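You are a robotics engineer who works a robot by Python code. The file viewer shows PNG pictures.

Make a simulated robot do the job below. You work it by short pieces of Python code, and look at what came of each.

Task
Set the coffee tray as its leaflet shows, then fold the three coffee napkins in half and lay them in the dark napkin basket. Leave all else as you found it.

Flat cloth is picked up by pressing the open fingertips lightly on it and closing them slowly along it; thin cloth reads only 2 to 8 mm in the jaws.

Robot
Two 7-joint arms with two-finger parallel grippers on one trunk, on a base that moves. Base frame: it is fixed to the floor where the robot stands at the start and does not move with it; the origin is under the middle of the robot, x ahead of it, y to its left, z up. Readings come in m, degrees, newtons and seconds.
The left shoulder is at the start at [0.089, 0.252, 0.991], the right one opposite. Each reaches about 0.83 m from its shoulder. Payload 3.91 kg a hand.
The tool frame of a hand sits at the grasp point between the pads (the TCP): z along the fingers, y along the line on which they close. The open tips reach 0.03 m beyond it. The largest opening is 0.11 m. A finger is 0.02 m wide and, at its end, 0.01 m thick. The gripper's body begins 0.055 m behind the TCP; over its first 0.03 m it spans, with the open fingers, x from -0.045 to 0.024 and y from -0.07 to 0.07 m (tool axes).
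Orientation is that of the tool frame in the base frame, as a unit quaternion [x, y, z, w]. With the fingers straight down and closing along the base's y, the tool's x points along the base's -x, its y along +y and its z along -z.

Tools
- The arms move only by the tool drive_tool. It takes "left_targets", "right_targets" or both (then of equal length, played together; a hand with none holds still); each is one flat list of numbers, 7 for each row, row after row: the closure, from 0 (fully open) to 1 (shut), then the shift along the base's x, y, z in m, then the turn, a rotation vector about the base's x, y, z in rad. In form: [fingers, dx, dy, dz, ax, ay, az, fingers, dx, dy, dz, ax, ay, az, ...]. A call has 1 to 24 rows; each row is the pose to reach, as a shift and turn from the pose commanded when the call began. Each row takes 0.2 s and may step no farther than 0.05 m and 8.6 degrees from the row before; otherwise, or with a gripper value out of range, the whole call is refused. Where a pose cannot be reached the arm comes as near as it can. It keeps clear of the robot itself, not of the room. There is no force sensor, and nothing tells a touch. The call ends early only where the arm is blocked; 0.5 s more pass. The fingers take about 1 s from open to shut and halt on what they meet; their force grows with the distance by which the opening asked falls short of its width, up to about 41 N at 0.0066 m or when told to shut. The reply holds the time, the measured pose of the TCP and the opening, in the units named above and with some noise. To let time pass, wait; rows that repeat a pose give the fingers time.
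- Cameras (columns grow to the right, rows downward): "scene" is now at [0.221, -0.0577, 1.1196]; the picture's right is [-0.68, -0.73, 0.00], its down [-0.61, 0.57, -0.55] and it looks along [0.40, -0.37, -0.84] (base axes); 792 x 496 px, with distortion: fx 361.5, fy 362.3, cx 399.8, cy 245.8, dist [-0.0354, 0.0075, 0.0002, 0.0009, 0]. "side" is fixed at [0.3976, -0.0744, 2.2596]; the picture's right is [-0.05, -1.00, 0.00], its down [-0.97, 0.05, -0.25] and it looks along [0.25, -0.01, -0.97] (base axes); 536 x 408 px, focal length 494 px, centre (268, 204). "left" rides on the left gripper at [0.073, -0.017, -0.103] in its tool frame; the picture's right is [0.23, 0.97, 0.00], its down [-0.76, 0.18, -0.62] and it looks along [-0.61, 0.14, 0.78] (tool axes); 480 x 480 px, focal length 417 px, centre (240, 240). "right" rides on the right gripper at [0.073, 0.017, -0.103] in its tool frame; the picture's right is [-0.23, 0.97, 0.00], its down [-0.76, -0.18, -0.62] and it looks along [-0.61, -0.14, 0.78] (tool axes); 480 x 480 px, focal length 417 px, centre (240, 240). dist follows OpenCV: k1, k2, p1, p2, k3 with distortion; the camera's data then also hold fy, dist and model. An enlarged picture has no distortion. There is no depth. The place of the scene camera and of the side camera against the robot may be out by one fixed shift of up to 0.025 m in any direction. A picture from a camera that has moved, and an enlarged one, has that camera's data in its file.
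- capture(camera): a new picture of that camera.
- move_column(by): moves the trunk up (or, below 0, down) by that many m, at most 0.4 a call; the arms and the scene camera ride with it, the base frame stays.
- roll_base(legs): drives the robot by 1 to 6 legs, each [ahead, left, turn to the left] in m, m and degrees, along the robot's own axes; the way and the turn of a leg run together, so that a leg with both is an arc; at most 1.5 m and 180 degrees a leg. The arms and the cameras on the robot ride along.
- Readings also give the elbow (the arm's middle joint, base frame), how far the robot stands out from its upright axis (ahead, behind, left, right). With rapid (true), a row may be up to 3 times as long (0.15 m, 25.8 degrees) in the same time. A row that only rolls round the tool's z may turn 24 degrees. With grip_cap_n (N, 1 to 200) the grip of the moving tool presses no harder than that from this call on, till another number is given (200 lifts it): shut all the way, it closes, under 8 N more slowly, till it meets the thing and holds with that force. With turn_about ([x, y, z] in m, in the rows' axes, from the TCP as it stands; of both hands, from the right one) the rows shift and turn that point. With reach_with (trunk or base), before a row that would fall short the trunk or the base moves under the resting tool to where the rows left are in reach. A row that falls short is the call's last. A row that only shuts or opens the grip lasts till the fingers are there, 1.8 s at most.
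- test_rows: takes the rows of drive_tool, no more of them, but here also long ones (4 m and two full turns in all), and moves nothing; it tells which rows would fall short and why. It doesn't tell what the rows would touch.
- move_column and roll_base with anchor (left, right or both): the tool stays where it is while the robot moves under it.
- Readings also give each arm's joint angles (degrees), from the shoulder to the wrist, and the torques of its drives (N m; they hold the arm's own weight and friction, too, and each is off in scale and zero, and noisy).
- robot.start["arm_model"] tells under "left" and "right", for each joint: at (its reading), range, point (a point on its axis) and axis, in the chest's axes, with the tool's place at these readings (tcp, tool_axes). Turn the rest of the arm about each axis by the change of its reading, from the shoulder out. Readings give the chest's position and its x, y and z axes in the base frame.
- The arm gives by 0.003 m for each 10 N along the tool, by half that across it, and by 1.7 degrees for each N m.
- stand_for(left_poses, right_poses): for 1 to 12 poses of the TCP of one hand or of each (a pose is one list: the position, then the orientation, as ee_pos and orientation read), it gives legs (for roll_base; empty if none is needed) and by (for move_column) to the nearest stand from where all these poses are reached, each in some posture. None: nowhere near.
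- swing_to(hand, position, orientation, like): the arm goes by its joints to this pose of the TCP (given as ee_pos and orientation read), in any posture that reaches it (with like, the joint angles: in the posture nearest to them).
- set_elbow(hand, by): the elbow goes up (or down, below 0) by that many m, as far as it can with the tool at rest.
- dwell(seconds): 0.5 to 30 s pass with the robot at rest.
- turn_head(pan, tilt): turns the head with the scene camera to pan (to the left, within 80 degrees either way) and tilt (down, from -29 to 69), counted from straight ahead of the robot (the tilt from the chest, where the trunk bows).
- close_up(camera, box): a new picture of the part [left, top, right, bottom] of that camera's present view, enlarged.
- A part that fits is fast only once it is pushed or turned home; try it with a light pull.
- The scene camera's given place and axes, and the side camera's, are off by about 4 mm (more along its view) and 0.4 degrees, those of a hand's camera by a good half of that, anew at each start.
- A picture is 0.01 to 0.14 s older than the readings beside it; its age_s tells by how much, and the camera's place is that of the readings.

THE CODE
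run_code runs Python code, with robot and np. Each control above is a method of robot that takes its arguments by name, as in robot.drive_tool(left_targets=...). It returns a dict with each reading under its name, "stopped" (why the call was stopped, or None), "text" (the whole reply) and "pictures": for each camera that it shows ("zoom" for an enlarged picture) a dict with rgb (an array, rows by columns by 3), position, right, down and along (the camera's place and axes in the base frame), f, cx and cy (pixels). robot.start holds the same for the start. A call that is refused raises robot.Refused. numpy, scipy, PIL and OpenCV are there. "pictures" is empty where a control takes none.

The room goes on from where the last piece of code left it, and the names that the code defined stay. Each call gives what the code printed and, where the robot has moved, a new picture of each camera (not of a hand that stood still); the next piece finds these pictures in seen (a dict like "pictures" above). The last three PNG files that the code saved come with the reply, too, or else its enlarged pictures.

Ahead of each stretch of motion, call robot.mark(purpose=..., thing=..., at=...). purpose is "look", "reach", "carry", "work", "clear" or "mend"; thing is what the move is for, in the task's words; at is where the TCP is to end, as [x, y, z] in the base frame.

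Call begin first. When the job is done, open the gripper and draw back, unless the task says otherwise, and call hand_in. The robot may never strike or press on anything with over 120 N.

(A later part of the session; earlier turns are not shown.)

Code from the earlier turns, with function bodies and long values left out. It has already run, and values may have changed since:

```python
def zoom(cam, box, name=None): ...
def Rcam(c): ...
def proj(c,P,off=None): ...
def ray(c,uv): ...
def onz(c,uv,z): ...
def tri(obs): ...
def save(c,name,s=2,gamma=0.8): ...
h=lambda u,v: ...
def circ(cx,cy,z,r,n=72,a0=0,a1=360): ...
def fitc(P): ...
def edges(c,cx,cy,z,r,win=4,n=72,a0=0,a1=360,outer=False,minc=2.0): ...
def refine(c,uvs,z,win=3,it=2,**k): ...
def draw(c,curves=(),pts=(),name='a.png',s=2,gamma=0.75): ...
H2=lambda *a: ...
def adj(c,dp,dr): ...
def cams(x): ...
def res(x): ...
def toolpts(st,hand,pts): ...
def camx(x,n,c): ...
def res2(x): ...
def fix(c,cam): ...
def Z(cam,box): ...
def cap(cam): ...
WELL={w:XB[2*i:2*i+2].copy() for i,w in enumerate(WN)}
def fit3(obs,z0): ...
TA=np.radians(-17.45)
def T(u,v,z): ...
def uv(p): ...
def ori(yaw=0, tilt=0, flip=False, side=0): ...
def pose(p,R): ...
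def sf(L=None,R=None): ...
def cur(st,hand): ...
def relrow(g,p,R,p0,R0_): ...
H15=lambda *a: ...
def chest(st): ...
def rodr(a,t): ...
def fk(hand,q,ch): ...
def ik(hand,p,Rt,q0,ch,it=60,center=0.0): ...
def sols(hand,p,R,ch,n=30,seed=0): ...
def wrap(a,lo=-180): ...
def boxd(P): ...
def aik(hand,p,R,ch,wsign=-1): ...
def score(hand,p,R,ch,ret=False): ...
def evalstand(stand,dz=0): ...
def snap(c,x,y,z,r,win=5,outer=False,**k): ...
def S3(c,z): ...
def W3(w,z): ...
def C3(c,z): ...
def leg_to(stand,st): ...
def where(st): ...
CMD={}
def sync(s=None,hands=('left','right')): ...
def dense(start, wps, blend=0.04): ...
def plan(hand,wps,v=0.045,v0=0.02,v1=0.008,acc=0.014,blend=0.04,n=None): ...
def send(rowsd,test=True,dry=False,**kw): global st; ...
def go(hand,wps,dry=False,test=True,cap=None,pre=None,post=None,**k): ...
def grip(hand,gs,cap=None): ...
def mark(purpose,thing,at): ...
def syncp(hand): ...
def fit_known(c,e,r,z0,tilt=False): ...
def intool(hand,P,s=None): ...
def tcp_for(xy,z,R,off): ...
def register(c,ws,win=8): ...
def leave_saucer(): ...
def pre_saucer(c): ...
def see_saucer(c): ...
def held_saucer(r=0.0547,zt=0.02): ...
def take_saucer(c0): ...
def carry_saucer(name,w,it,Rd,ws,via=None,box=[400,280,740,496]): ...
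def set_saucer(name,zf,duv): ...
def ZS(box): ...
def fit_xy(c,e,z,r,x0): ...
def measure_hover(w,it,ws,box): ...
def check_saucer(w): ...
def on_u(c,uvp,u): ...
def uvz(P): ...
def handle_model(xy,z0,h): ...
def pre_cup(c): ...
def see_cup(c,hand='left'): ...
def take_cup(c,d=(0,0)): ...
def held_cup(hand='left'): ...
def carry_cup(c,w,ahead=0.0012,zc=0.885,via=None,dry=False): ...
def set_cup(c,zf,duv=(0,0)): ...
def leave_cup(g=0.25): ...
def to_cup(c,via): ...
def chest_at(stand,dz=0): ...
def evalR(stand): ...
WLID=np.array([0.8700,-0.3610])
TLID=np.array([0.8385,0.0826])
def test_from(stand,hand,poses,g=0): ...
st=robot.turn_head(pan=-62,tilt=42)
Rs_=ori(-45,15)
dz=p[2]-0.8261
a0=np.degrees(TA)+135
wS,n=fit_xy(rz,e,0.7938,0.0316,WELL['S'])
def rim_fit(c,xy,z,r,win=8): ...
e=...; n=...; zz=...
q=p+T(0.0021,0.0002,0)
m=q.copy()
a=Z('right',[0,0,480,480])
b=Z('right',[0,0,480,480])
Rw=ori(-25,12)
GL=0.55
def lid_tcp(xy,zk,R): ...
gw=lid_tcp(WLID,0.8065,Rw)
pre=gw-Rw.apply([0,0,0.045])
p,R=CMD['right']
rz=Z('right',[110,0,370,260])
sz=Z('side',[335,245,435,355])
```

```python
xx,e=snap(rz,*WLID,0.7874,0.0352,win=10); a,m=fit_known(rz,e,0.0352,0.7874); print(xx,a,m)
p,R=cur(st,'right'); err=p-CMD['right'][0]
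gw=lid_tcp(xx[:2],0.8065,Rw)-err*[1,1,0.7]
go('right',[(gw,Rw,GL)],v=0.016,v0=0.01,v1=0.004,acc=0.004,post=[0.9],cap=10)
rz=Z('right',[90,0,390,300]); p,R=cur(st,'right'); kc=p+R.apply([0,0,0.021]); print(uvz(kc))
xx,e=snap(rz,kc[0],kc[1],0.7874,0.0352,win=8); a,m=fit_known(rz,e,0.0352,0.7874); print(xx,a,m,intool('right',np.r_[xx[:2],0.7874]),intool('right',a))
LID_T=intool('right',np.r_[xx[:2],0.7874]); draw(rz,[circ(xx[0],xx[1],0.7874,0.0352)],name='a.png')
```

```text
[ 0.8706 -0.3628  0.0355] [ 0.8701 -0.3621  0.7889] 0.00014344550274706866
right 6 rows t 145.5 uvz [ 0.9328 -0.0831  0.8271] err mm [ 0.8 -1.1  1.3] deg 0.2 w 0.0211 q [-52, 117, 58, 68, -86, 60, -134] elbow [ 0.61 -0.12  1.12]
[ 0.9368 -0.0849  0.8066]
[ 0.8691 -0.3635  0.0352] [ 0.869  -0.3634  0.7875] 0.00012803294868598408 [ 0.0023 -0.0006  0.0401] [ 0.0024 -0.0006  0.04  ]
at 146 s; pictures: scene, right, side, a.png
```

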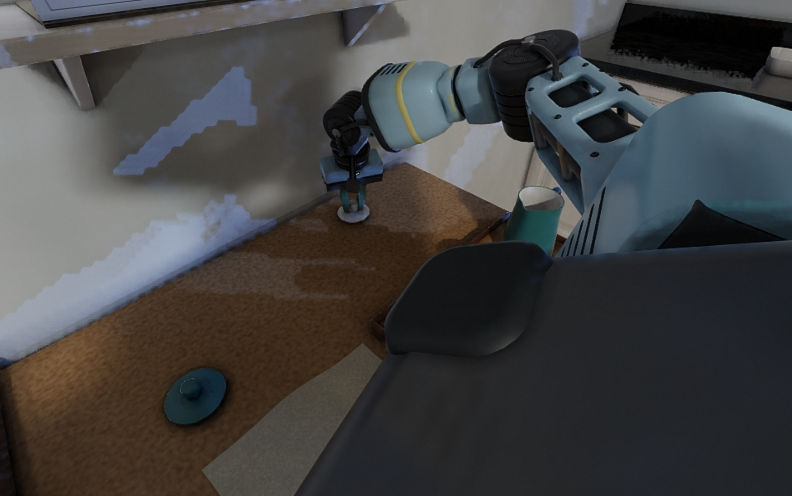

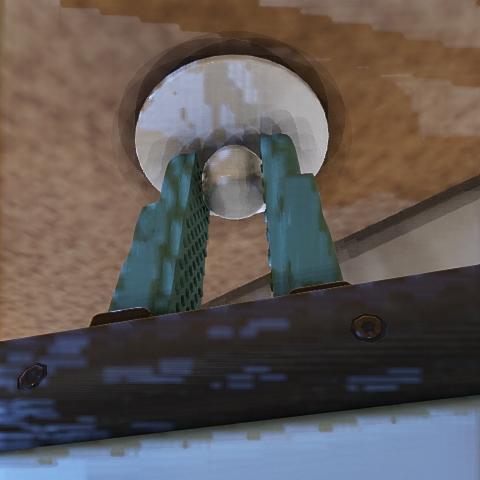

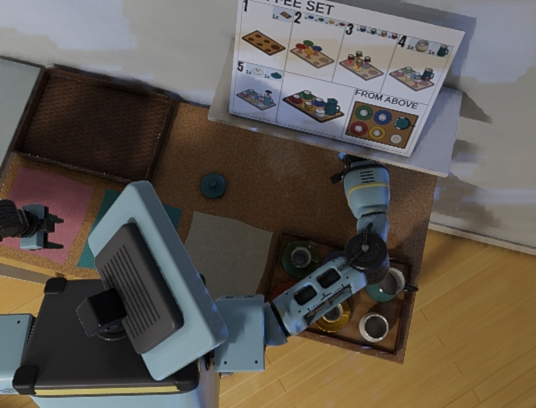

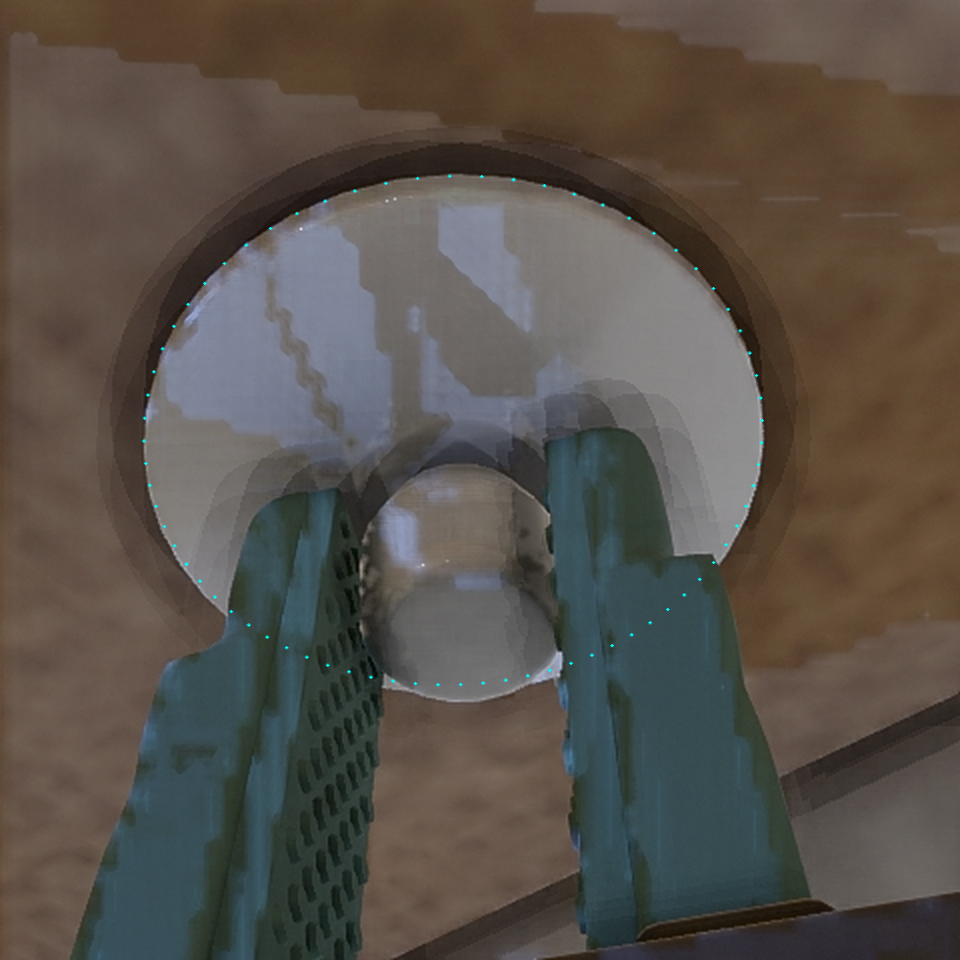

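```python
p=CMD['right'][0]; Rq=ori(-45,12)
hov=W3('S',0.8487+0.014)-Rq.apply(LID_T)+T(0.0005,0,0); mark('carry','sugar bowl lid',hov-[0,0,0.014])
wps=[(p+T(-0.012,0,0.04),Rw,0.9,0.025),(T(.78,-.10,.92),Rw,0.9,0.04),(T(.70,-.115,.975),Rw,0.9,0.04),(T(.53,-.17,.975),Rq,0.9,0.03),(hov+[0,0,0.045],Rq,0.9,0.025),(hov,Rq,0.9)]
go('right',wps,v=0.04,v0=0.008,v1=0.005,acc=0.008)
rz=Z('right',[90,0,390,300]); p,R=cur(st,'right'); lc=p+R.apply(LID_T); print(uv(lc[:2]-WELL['S']),lc[2])
draw(rz,[circ(*WELL['S'],0.8473,0.0339),circ(*WELL['S'],0.8148,0.0405),circ(lc[0],lc[1],lc[2],0.0352)],name='a.png')
s1=Z('side',[350,305,395,350]); draw(s1,[circ(*WELL['S'],0.8148,0.0405,n=60),circ(*WELL['S'],lc[2],0.0352,n=60)],name='b.png',s=1.5)
```

```text
right 19 rows t 149.8 uvz [ 0.481  -0.2257  0.9039] err mm [ 0.8 -2.   1.5] deg 0.2 w 0.0211 q [-46, 27, 87, 132, -105, 92, -141] elbow [ 0.16 -0.14  1.03]
[ 0.0018 -0.0017] 0.8642116033308016
at 150 s; pictures: scene, right, side, a.png, b.png
```

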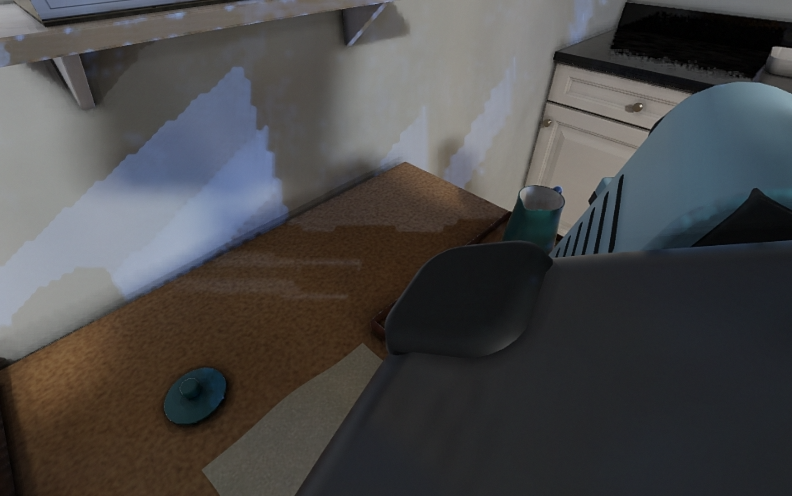

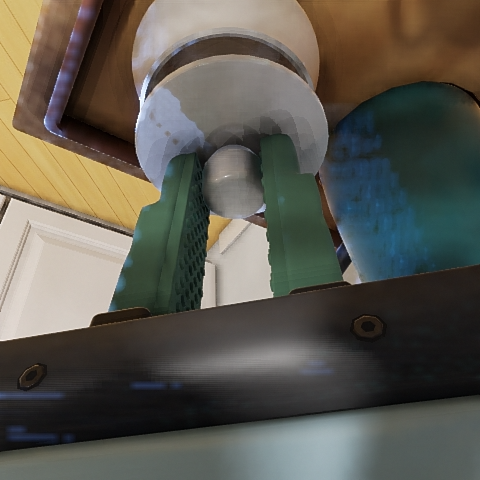

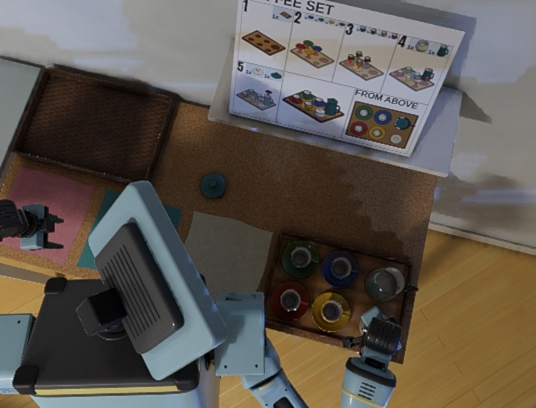

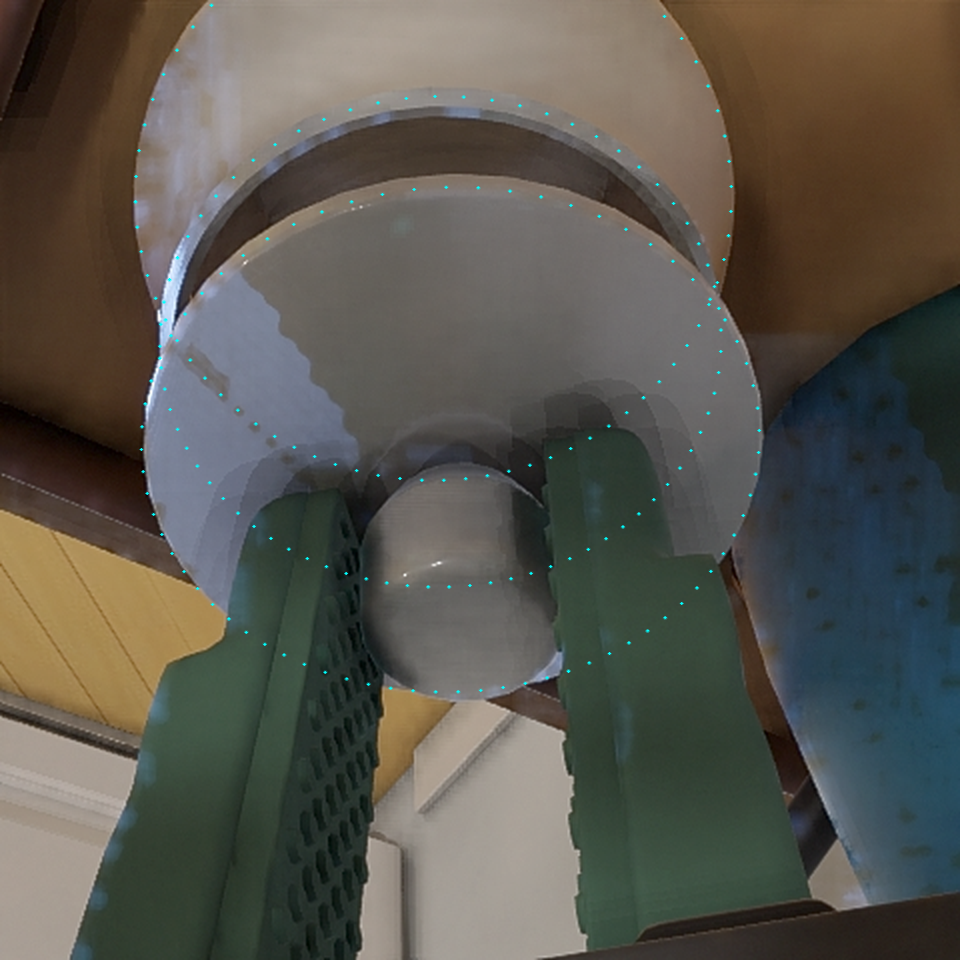

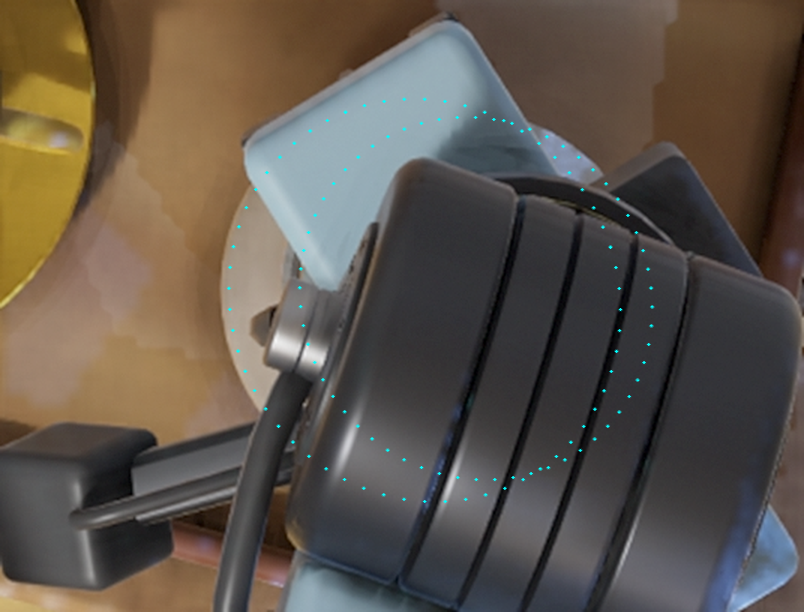

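```python
p=CMD['right'][0]; q=p+T(-0.0015,0.0016,0); m=q.copy(); m[2]-=0.004; q[2]=p[2]-0.0155
go('right',[(m,Rq,0.9,0.002),(q,Rq,0.9)],v=0.006,v0=0.005,v1=0.0015,acc=0.002,post=[0.9])
a=Z('right',[90,0,390,300])
mark('clear','sugar bowl lid',q+[0,0,0.07]); grip('right',[GL])
b=Z('right',[90,0,390,300]); save(np.hstack([a['rgb'],b['rgb']]),'a.png',s=1.5)
```

```text
right 5 rows t 150.9 uvz [ 0.4813 -0.2222  0.887 ] err mm [ 3.1 -0.7  0.1] deg 0.2 w 0.0211 q [-45, 26, 84, 133, -108, 91, -141] elbow [ 0.15 -0.14  1.02]
right 1 rows t 151.7 uvz [ 0.4812 -0.2222  0.887 ] err mm [ 3.  -0.7  0.1] deg 0.3 w 0.0501 q [-45, 26, 84, 132, -107, 91, -141] elbow [ 0.15 -0.14  1.02]
at 152 s; pictures: scene, right, side, a.png
```

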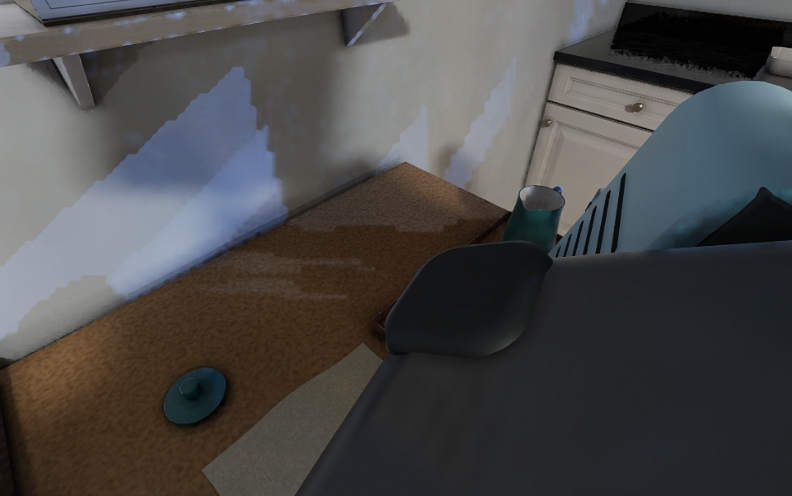

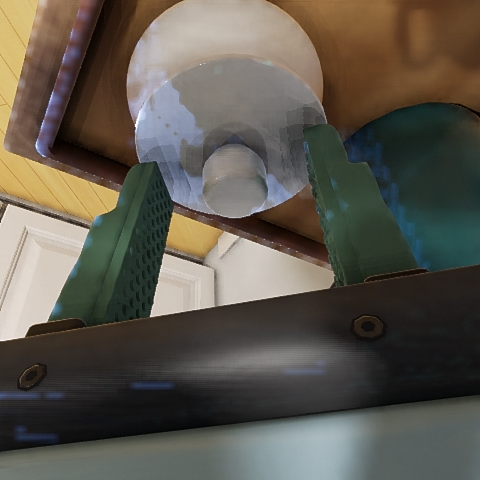

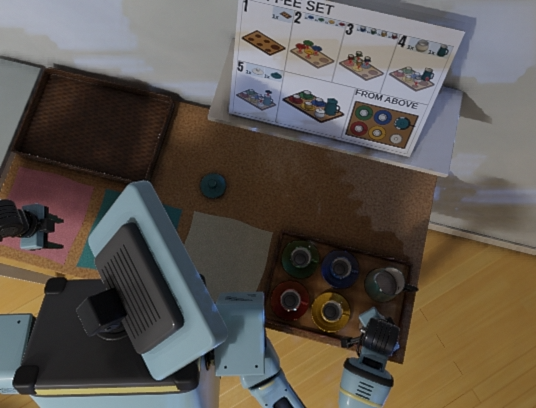

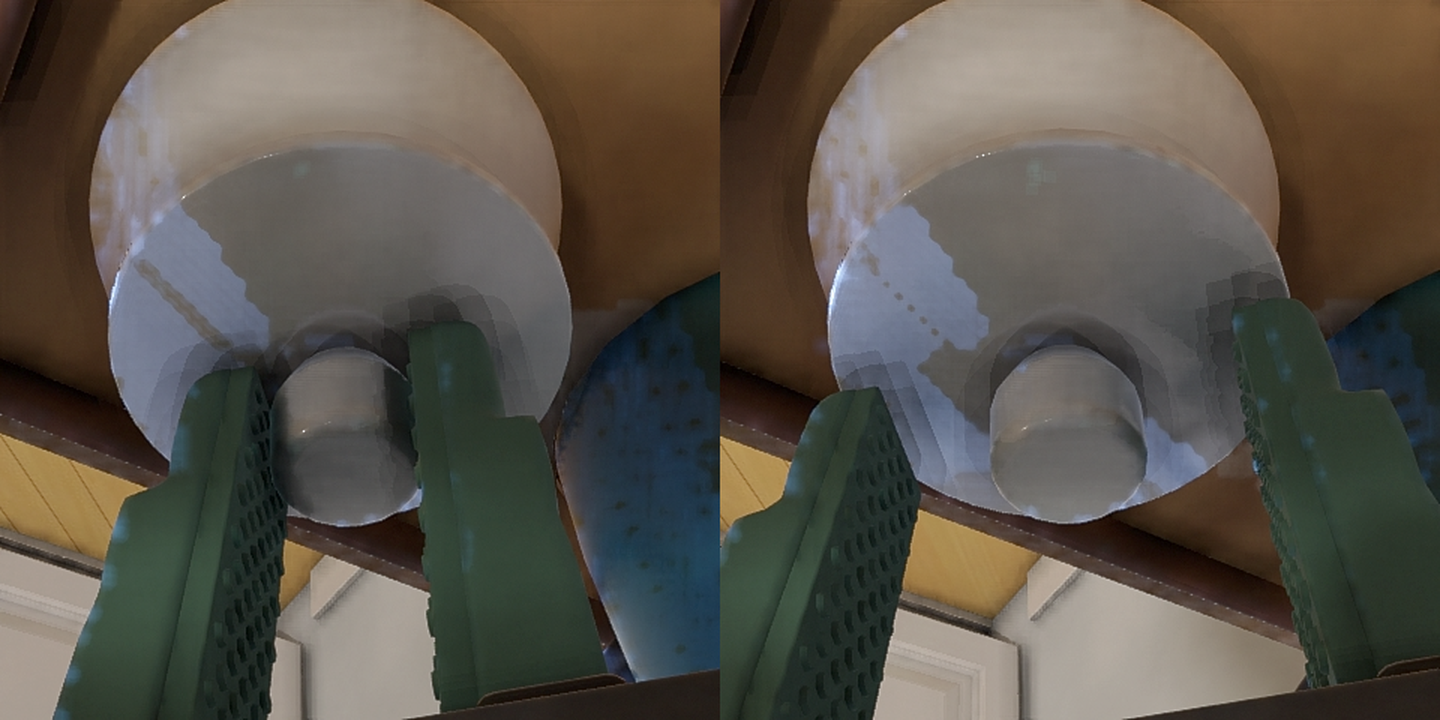

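```python
ct_=Z('scene',[140,350,250,440]); xx,e=snap(ct_,*TLID,0.789,0.039,win=14); print(xx,uv(xx[:2]))
st_=Z('side',[190,165,235,205]); x2,e2=snap(st_,*TLID,0.789,0.039,win=8); print(x2,fit3([(st_,e2),(ct_,e)],0.789)); TLID=x2[:2].copy()
draw(ct_,[circ(*TLID,0.789,0.039),circ(*TLID,0.816,0.0105)],name='a.png',s=1.2)
p,R=CMD['right']
for yaw,tl in ((0,0),(30,12),(45,20),(-30,0)):
    Rt=ori(yaw,tl); gt=lid_tcp(TLID,0.808,Rt); pre=gt-Rt.apply([0,0,0.045])
    wps=[(p-R.apply([0,0,0.06]),R,GL,0.03),(T(.60,.0,.95),ori((yaw-45)/2,(12+tl)/2),GL,0.1),(pre+T(-.02,-.04,.03),Rt,GL,0.03),(pre,Rt,GL)]
    print(yaw,tl); go('right',wps,v=0.045,v0=0.012,acc=0.01,dry=True)
```

```text
[0.8383 0.0825 0.0396] [0.775  0.3301]
[0.8387 0.0826 0.0392] (array([0.8387, 0.0825, 0.7886, 0.0394]), np.float64(0.00030572779437257374))
0 0
18 rows: right hand would fall short: row 5, 6, 7, 8, 9, 10, 11, 12, 13, 14, 15, 16, 17, 18 (row 5: joint 4 at its end (1 is at the shoulder); short by 0.024 m and 2.0 degrees; another posture of the arm reaches the last pose; with reach_with the robot looks for a place from which the rows are in reach)
30 12
18 rows: right hand would fall short: row 5, 6, 7, 8, 9, 10, 11, 12, 13, 14, 15, 16, 17, 18 (row 5: joint 4 at its end (1 is at the shoulder); short by 0.035 m and 5.0 degrees; another posture of the arm reaches the last pose; with reach_with the robot looks for a place from which the rows are in reach)
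45 20
18 rows: right hand would fall short: row 5, 6, 7, 8, 9, 10, 11, 12, 13, 14, 15, 16, 17, 18 (row 5: joint 4 at its end (1 is at the shoulder); short by 0.034 m and 6.0 degrees; another posture of the arm reaches the last pose; with reach_with the robot looks for a place from which the rows are in reach)
-30 0
18 rows: right hand would fall short: row 5, 6, 7, 8, 9, 10, 11, 12, 13, 14, 15, 16, 17, 18 (row 5: joint 4 at its end (1 is at the shoulder); short by 0.031 m and 1.0 degrees; another posture of the arm reaches the last pose; with reach_with the robot looks for a place from which the rows are in reach)
at 152 s; pictures: scene, side, a.png
```

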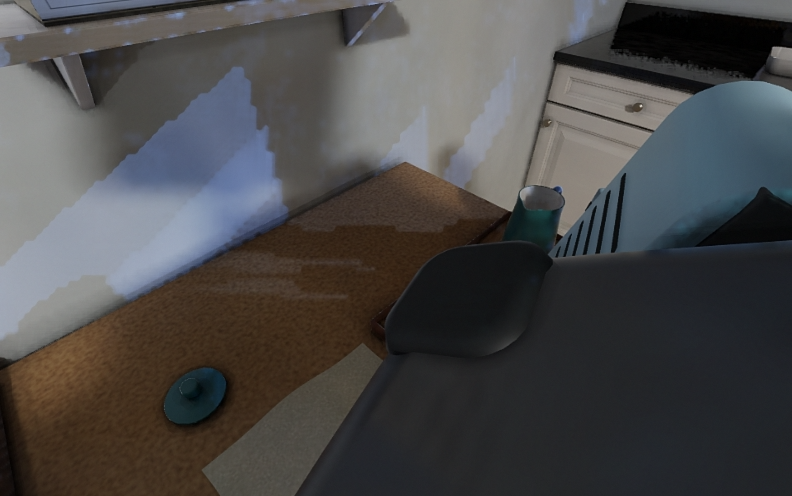

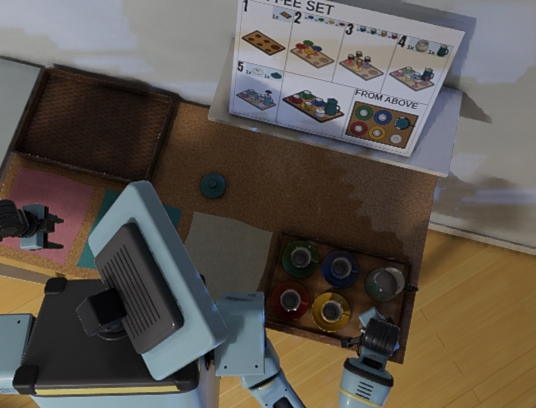

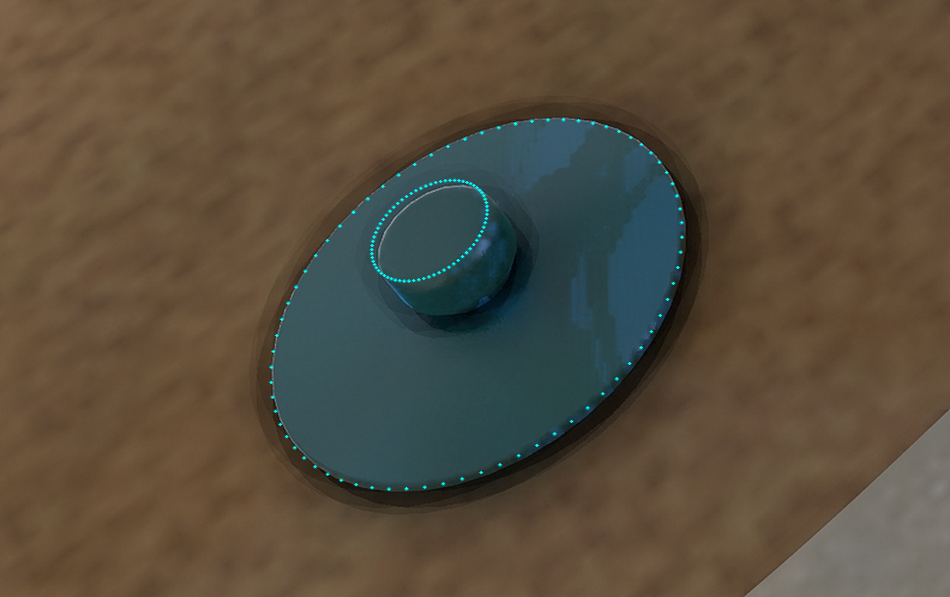

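```python
def tl_path(yaw,tl):
    Rt=ori(yaw,tl); gt=lid_tcp(TLID,0.8068,Rt); pre=gt-Rt.apply([0,0,0.045])
    return [(p-R.apply([0,0,0.02])+[0,0,0.06],R,GL,0.03),(T(.69,-.09,.965),ori(-30,6),GL,0.08),(T(.755,.14,.895),ori((yaw*2-30)/3,tl),GL,0.08),(pre,Rt,GL)],Rt,gt
for yaw,tl in ((0,0),(30,12),(45,20),(-30,0),(0,12)):
    wps,Rt,gt=tl_path(yaw,tl); print(yaw,tl); go('right',wps,v=0.045,v0=0.012,acc=0.01,dry=True)
    print('  and on:',test_from(tuple(where(st)),'right',[(w[0],w[1]) for w in wps]+[(gt,Rt),(T(.74,.2,.92),Rt),(T(.68,-.05,.99),ori(-45,tl)),(W3('P',.97),ori(-45,tl))]))
```

```text
0 0
20 rows: every row is in reach
  and on: every row is in reach
30 12
20 rows: every row is in reach
  and on: every row is in reach
45 20
20 rows: every row is in reach
  and on: every row is in reach
-30 0
20 rows: every row is in reach
  and on: every row is in reach
0 12
20 rows: every row is in reach
  and on: every row is in reach
at 152 s; pictures: scene, side
```

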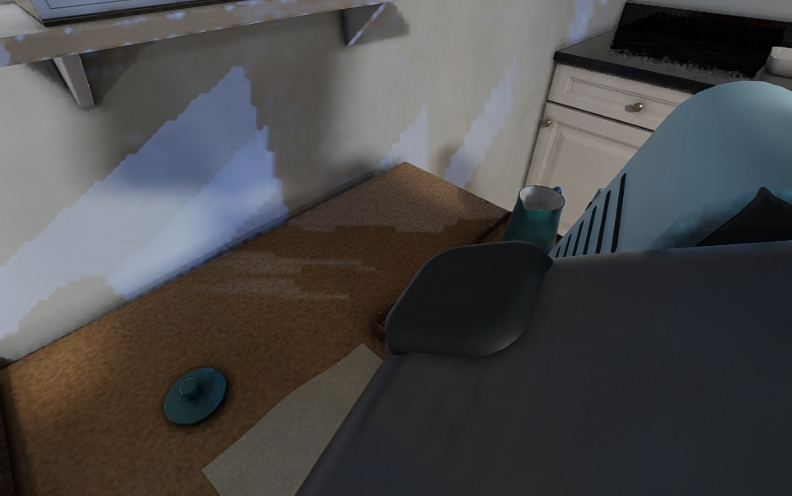

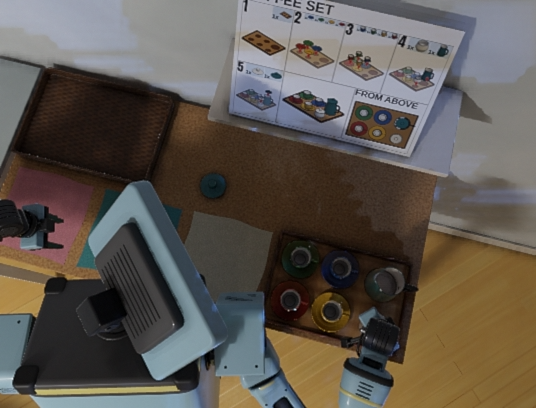

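```python
Rt=ori(0,12); gt=lid_tcp(TLID,0.8068,Rt); pre=gt-Rt.apply([0,0,0.045]); mark('reach','coffee pot lid',gt)
wps=[(p-R.apply([0,0,0.02])+[0,0,0.065],R,GL,0.03),(T(.69,-.09,.97),ori(-30,12),GL,0.08),(T(.755,.14,.90),ori(-10,12),GL,0.08),(pre,Rt,GL)]
go('right',wps,v=0.045,v0=0.012,acc=0.01)
rz=Z('right',[100,0,380,280]); xx,e=snap(rz,*TLID,0.7886,0.0393,win=10); a,m=fit_known(rz,e,0.0393,0.7886); print(xx,a,m,uv(xx[:2]-TLID))
draw(rz,[circ(xx[0],xx[1],0.7886,0.0393),circ(xx[0],xx[1],0.8145,0.0105)],name='a.png')
sz=Z('side',[335,245,435,355]); draw(sz,[circ(*WELL['S'],0.8487,0.0352),circ(*WELL['P'],0.9145,0.0372),circ(*WELL['P'],0.7938,0.0495)],name='b.png')
```

```text
right 20 rows t 156.3 uvz [0.7606 0.3279 0.873 ] err mm [-1.8 -2.   1.6] deg 0.1 w 0.0501 q [-51, 147, 70, 109, -100, 74, -87] elbow [0.69 0.03 1.14]
[0.8383 0.0831 0.039 ] [0.8389 0.0828 0.7875] 0.00014182518378591524 [-0.0005  0.0004]
at 156 s; pictures: scene, right, side, a.png, b.png
```

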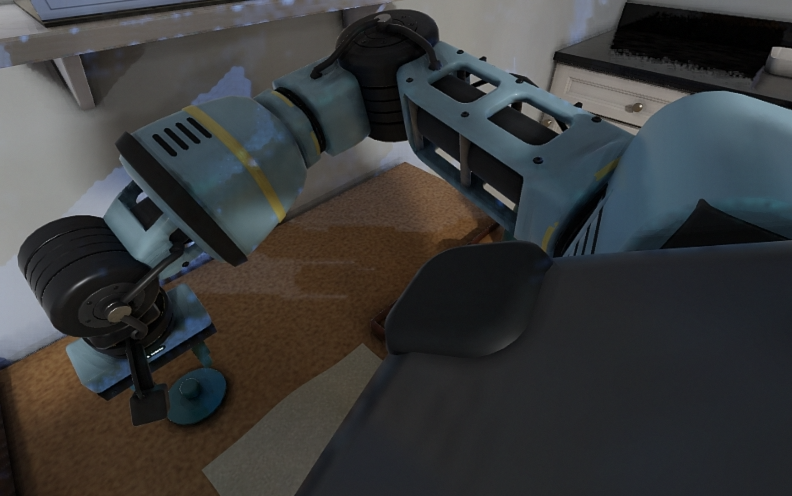

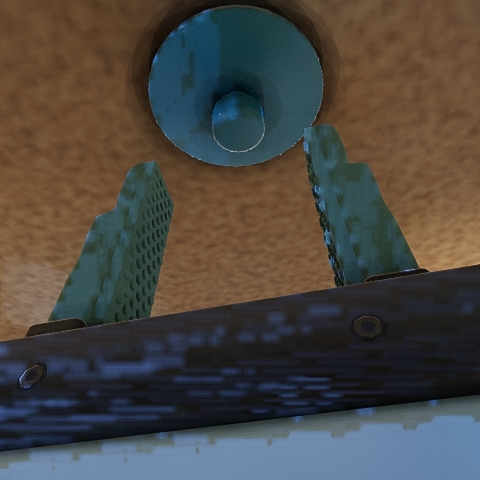

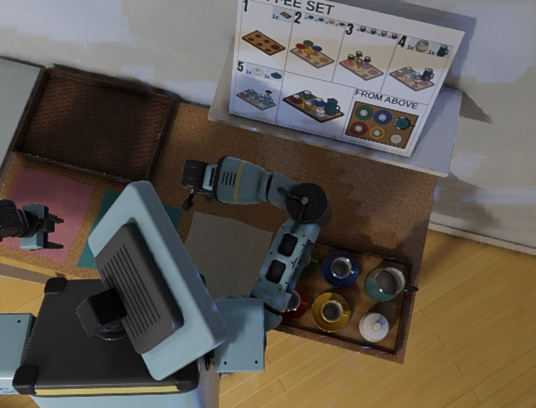

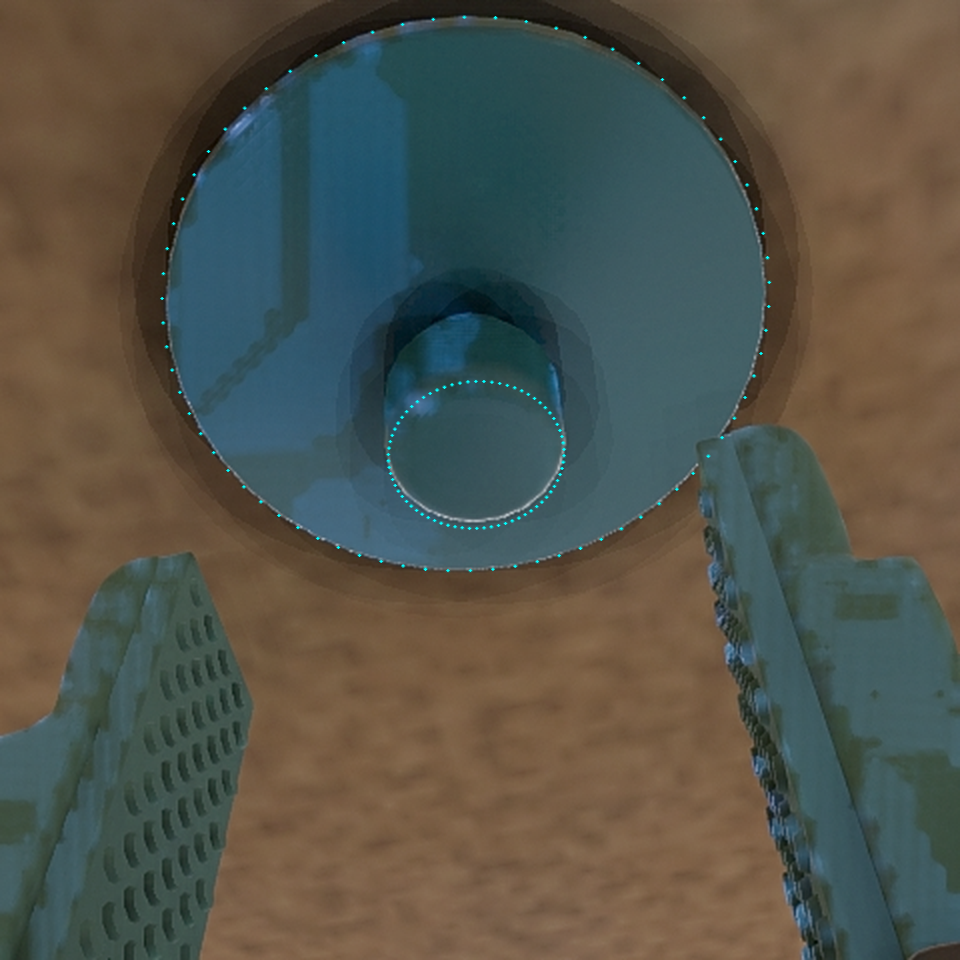

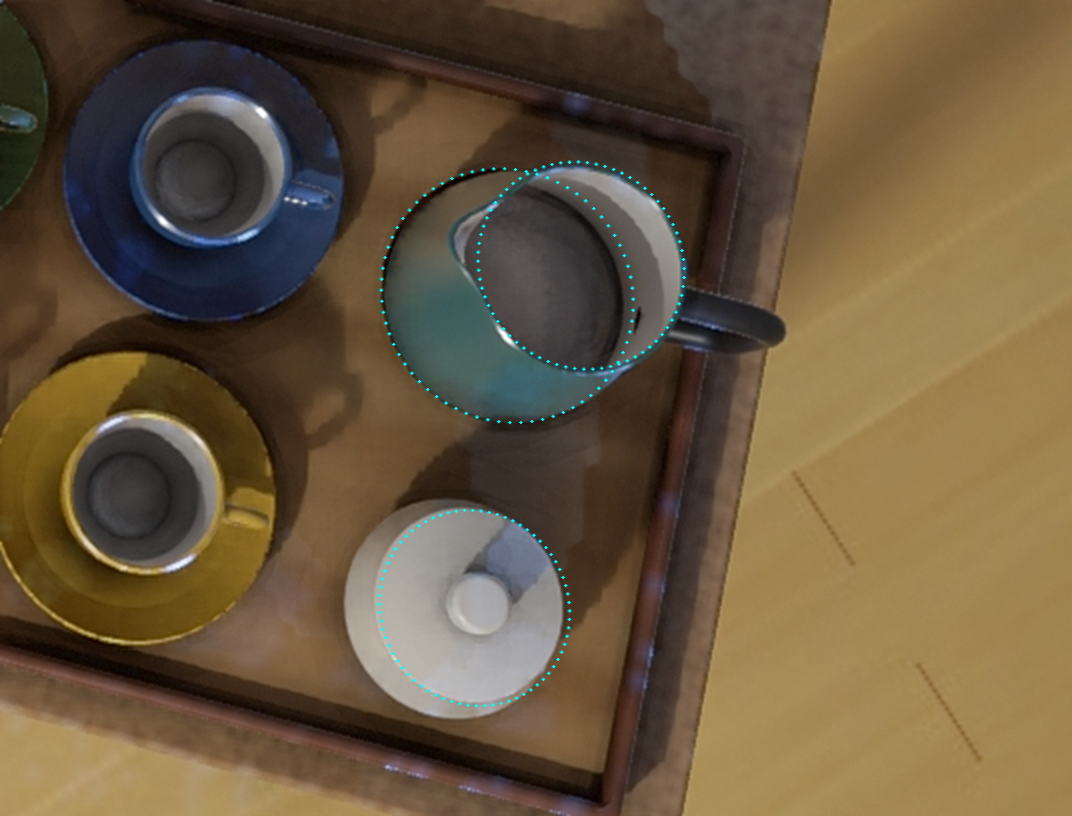

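```python
p,R=cur(st,'right'); err=p-CMD['right'][0]
gt=lid_tcp(xx[:2],0.8062,Rt)-err*[0.7,0.7,0.7]
go('right',[(gt,Rt,GL)],v=0.016,v0=0.01,v1=0.004,acc=0.004,post=[0.9],cap=10)
rz=Z('right',[90,0,390,300]); p,R=cur(st,'right'); kc=p+R.apply([0,0,0.021]); print(uvz(kc))
xx,e=snap(rz,kc[0],kc[1],0.788,0.0391,win=8); a,m=fit_known(rz,e,0.0391,0.788); print(xx,a,m,intool('right',np.r_[xx[:2],0.788]),intool('right',a))
LID_T=intool('right',np.r_[xx[:2],0.788]); draw(rz,[circ(xx[0],xx[1],0.788,0.0391)],name='a.png')
```

```text
right 6 rows t 160.1 uvz [0.77   0.3309 0.8273] err mm [-1.6 -1.1  1.7] deg 0.1 w 0.0209 q [-64, 147, 78, 104, -108, 77, -89] elbow [0.69 0.03 1.08]
[0.7744 0.3309 0.8068]
[0.8384 0.084  0.0392] [0.8381 0.0842 0.7885] 0.00013915891450584986 [0.0037 0.0007 0.0394] [0.0039 0.0008 0.0389]
at 160 s; pictures: scene, right, side, a.png
```

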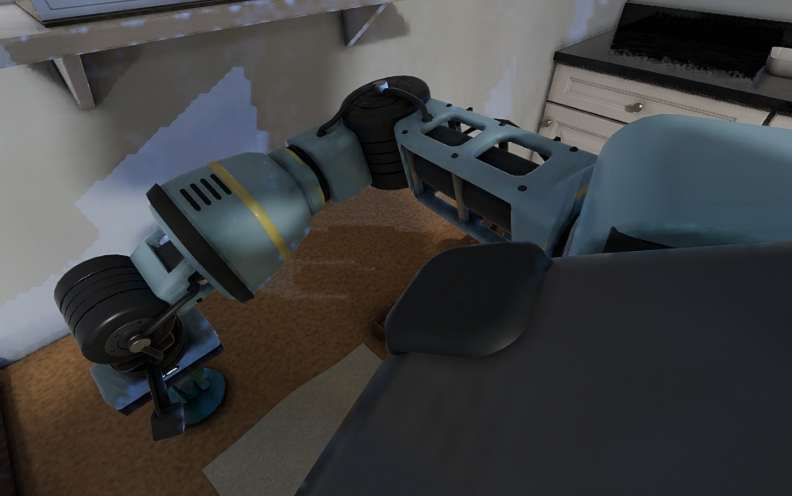

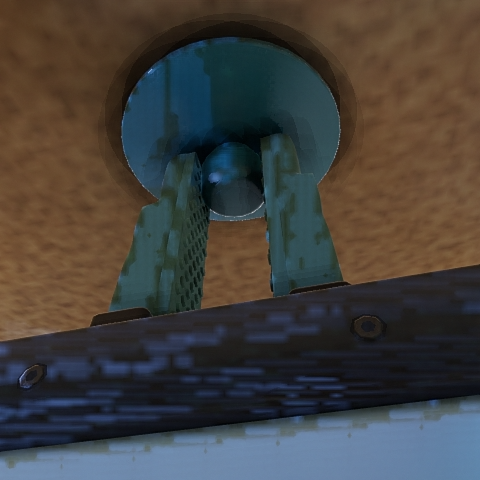

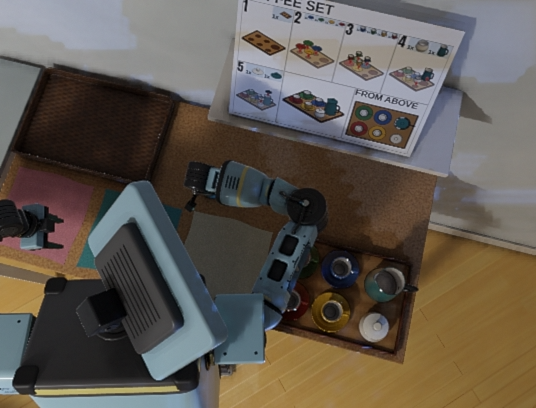

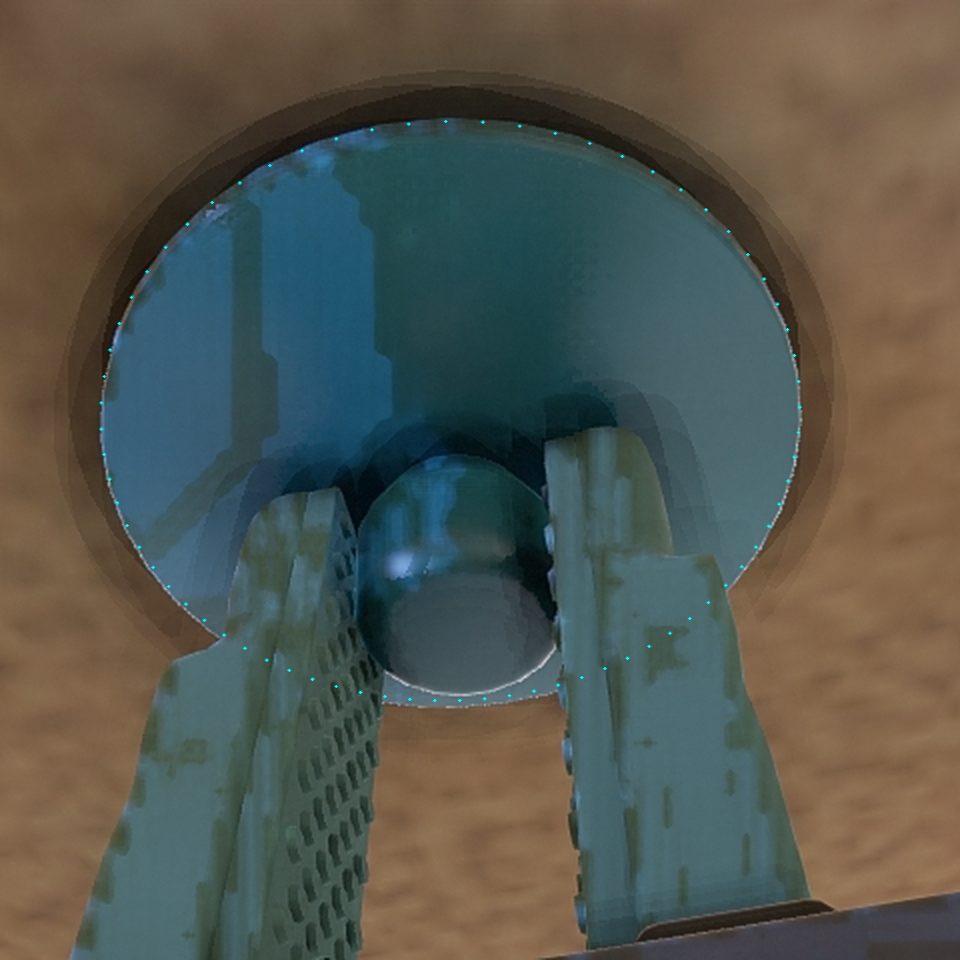

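```python
LID_T=np.array([0.0034,0,0.0395]); PC=WELL['P']+T(-0.0015,0.0003,0)[:2]
p=CMD['right'][0]; Rq=ori(-45,12)
hov=np.r_[PC,0.916+0.014]-Rq.apply(LID_T)+T(-0.0005,0.001,-0.001); mark('carry','coffee pot lid',hov-[0,0,0.014])
wps=[(p+T(-0.004,-0.008,0.05),Rt,0.9,0.03),(T(.725,.08,.945),ori(-15,12),0.9,0.08),(T(.675,-.12,1.003),ori(-38,12),0.9,0.05),(hov+[0,0,0.03],Rq,0.9,0.02),(hov,Rq,0.9)]
go('right',wps,v=0.042,v0=0.008,v1=0.005,acc=0.008)
rz=Z('right',[90,0,390,300]); p,R=cur(st,'right'); lc=p+R.apply(LID_T); print(uv(lc[:2]-PC),lc[2])
draw(rz,[circ(*PC,0.9145,0.0372),circ(lc[0],lc[1],lc[2],0.0391)],name='a.png')
s1=Z('side',[358,255,410,305]); draw(s1,[circ(*PC,lc[2],0.0391,n=60)],name='b.png',s=1.5)
cb=Z('scene',[480,130,600,250]); draw(cb,[circ(*PC,0.9145,0.0372),circ(*PC,lc[2],0.0391)],name='c.png',s=1.5)
```

```text
right 20 rows t 164.6 uvz [ 0.6018 -0.2245  0.9692] err mm [ 0.4 -0.4  0.9] deg 0.1 w 0.0209 q [-44, 53, 93, 121, -100, 101, -128] elbow [ 0.28 -0.21  1.06]
[0.     0.0007] 0.9298602731592636
at 165 s; pictures: scene, right, side, a.png, b.png, c.png
```

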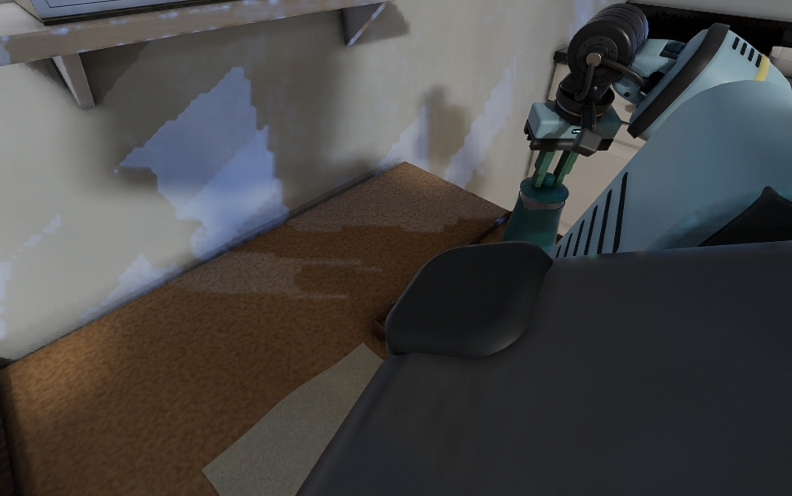

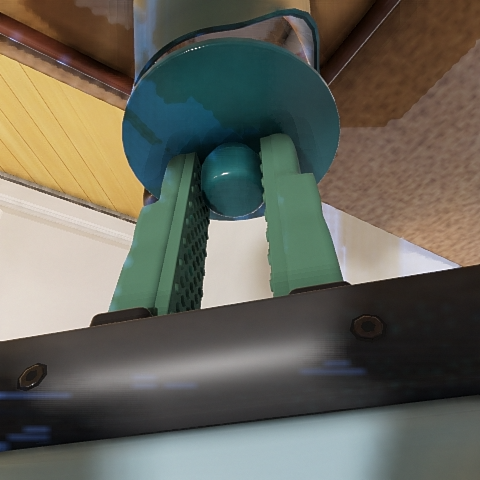

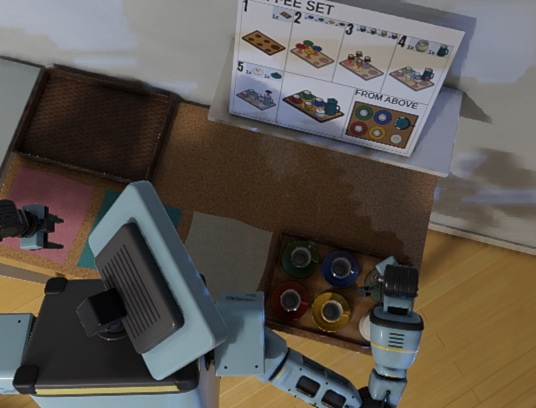

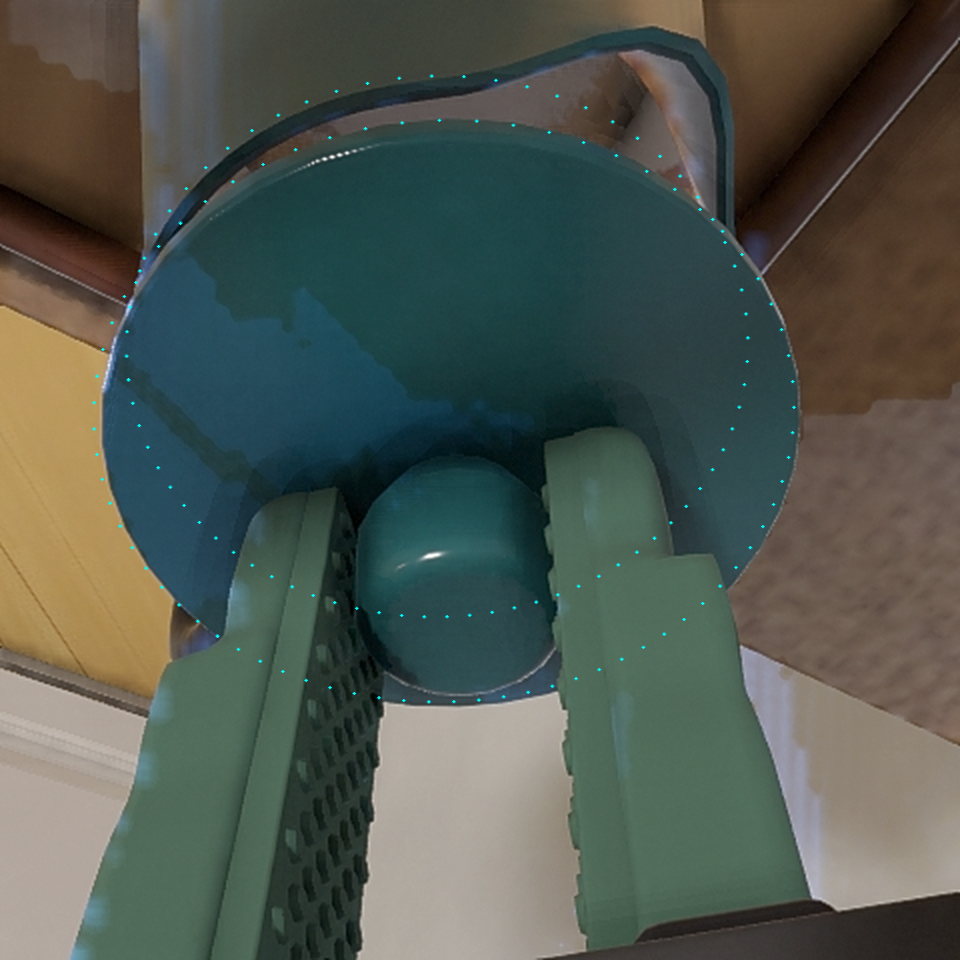

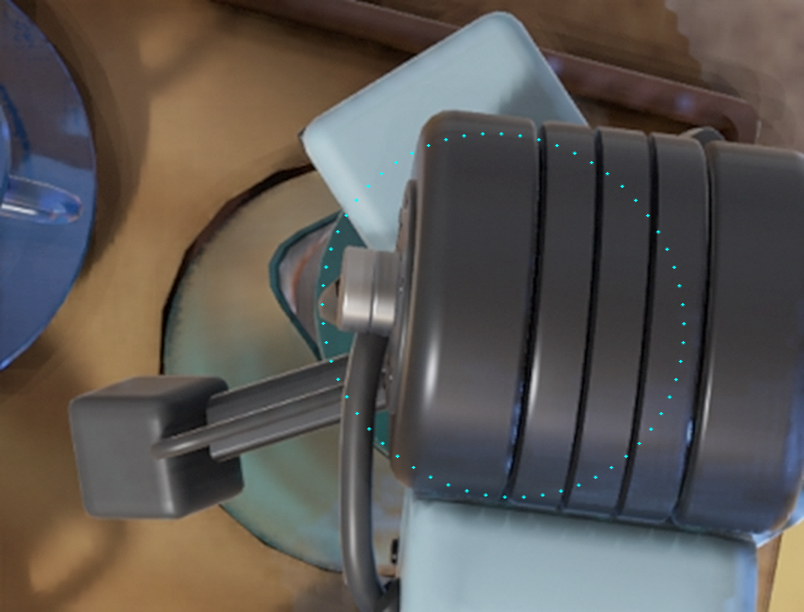

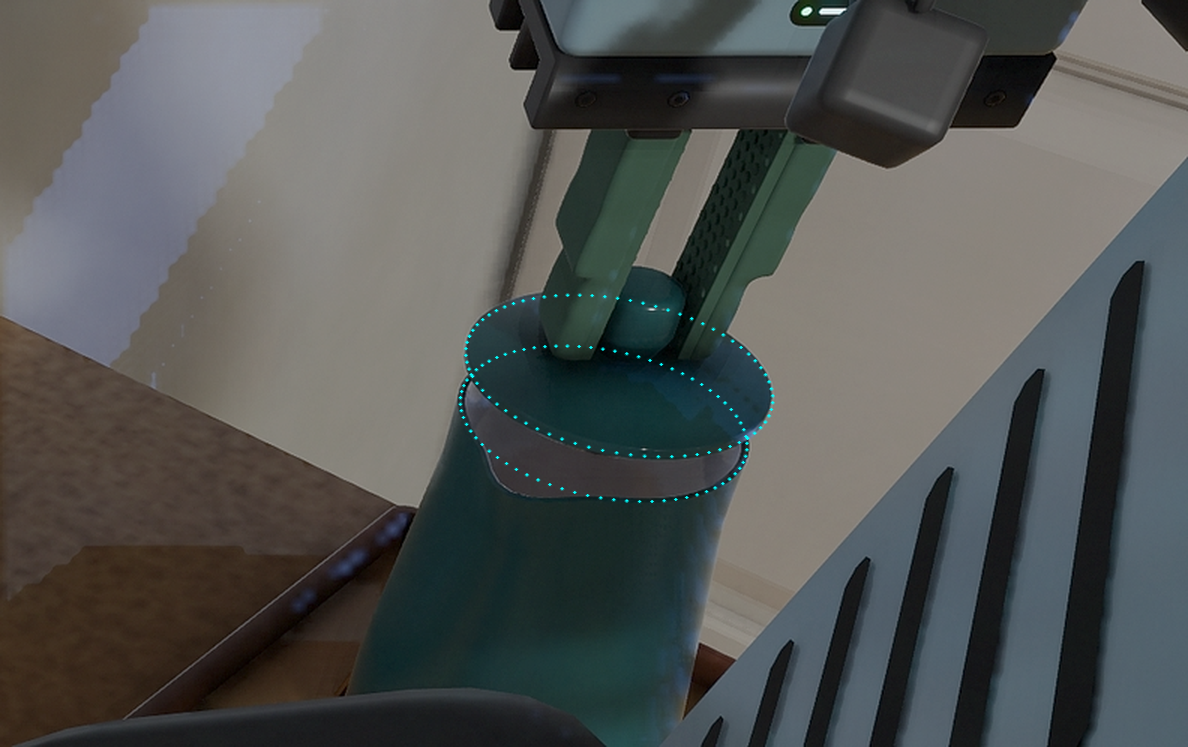

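```python
p=CMD['right'][0]; q=p+T(0.0003,-0.0009,0); q[2]=p[2]-0.0145
go('right',[(q,Rq,0.9)],v=0.006,v0=0.005,v1=0.0015,acc=0.002,post=[0.9])
a=Z('right',[90,0,390,300])
mark('clear','coffee pot lid',q+[0,0,0.07]); grip('right',[GL])
b=Z('right',[90,0,390,300]); save(np.hstack([a['rgb'],b['rgb']]),'a.png',s=1.5)
cb=Z('scene',[500,165,590,225]); save(cb,'c.png',s=1.5)
```

```text
right 5 rows t 165.9 uvz [ 0.6023 -0.2267  0.9549] err mm [ 0.1 -1.8  1.1] deg 0.1 w 0.0209 q [-44, 52, 91, 121, -101, 99, -128] elbow [ 0.28 -0.21  1.06]
right 1 rows t 166.6 uvz [ 0.6023 -0.2267  0.9549] err mm [ 0.1 -1.8  1.1] deg 0.1 w 0.0499 q [-44, 52, 91, 121, -101, 99, -128] elbow [ 0.28 -0.21  1.06]
at 167 s; pictures: scene, right, side, a.png, c.png
```

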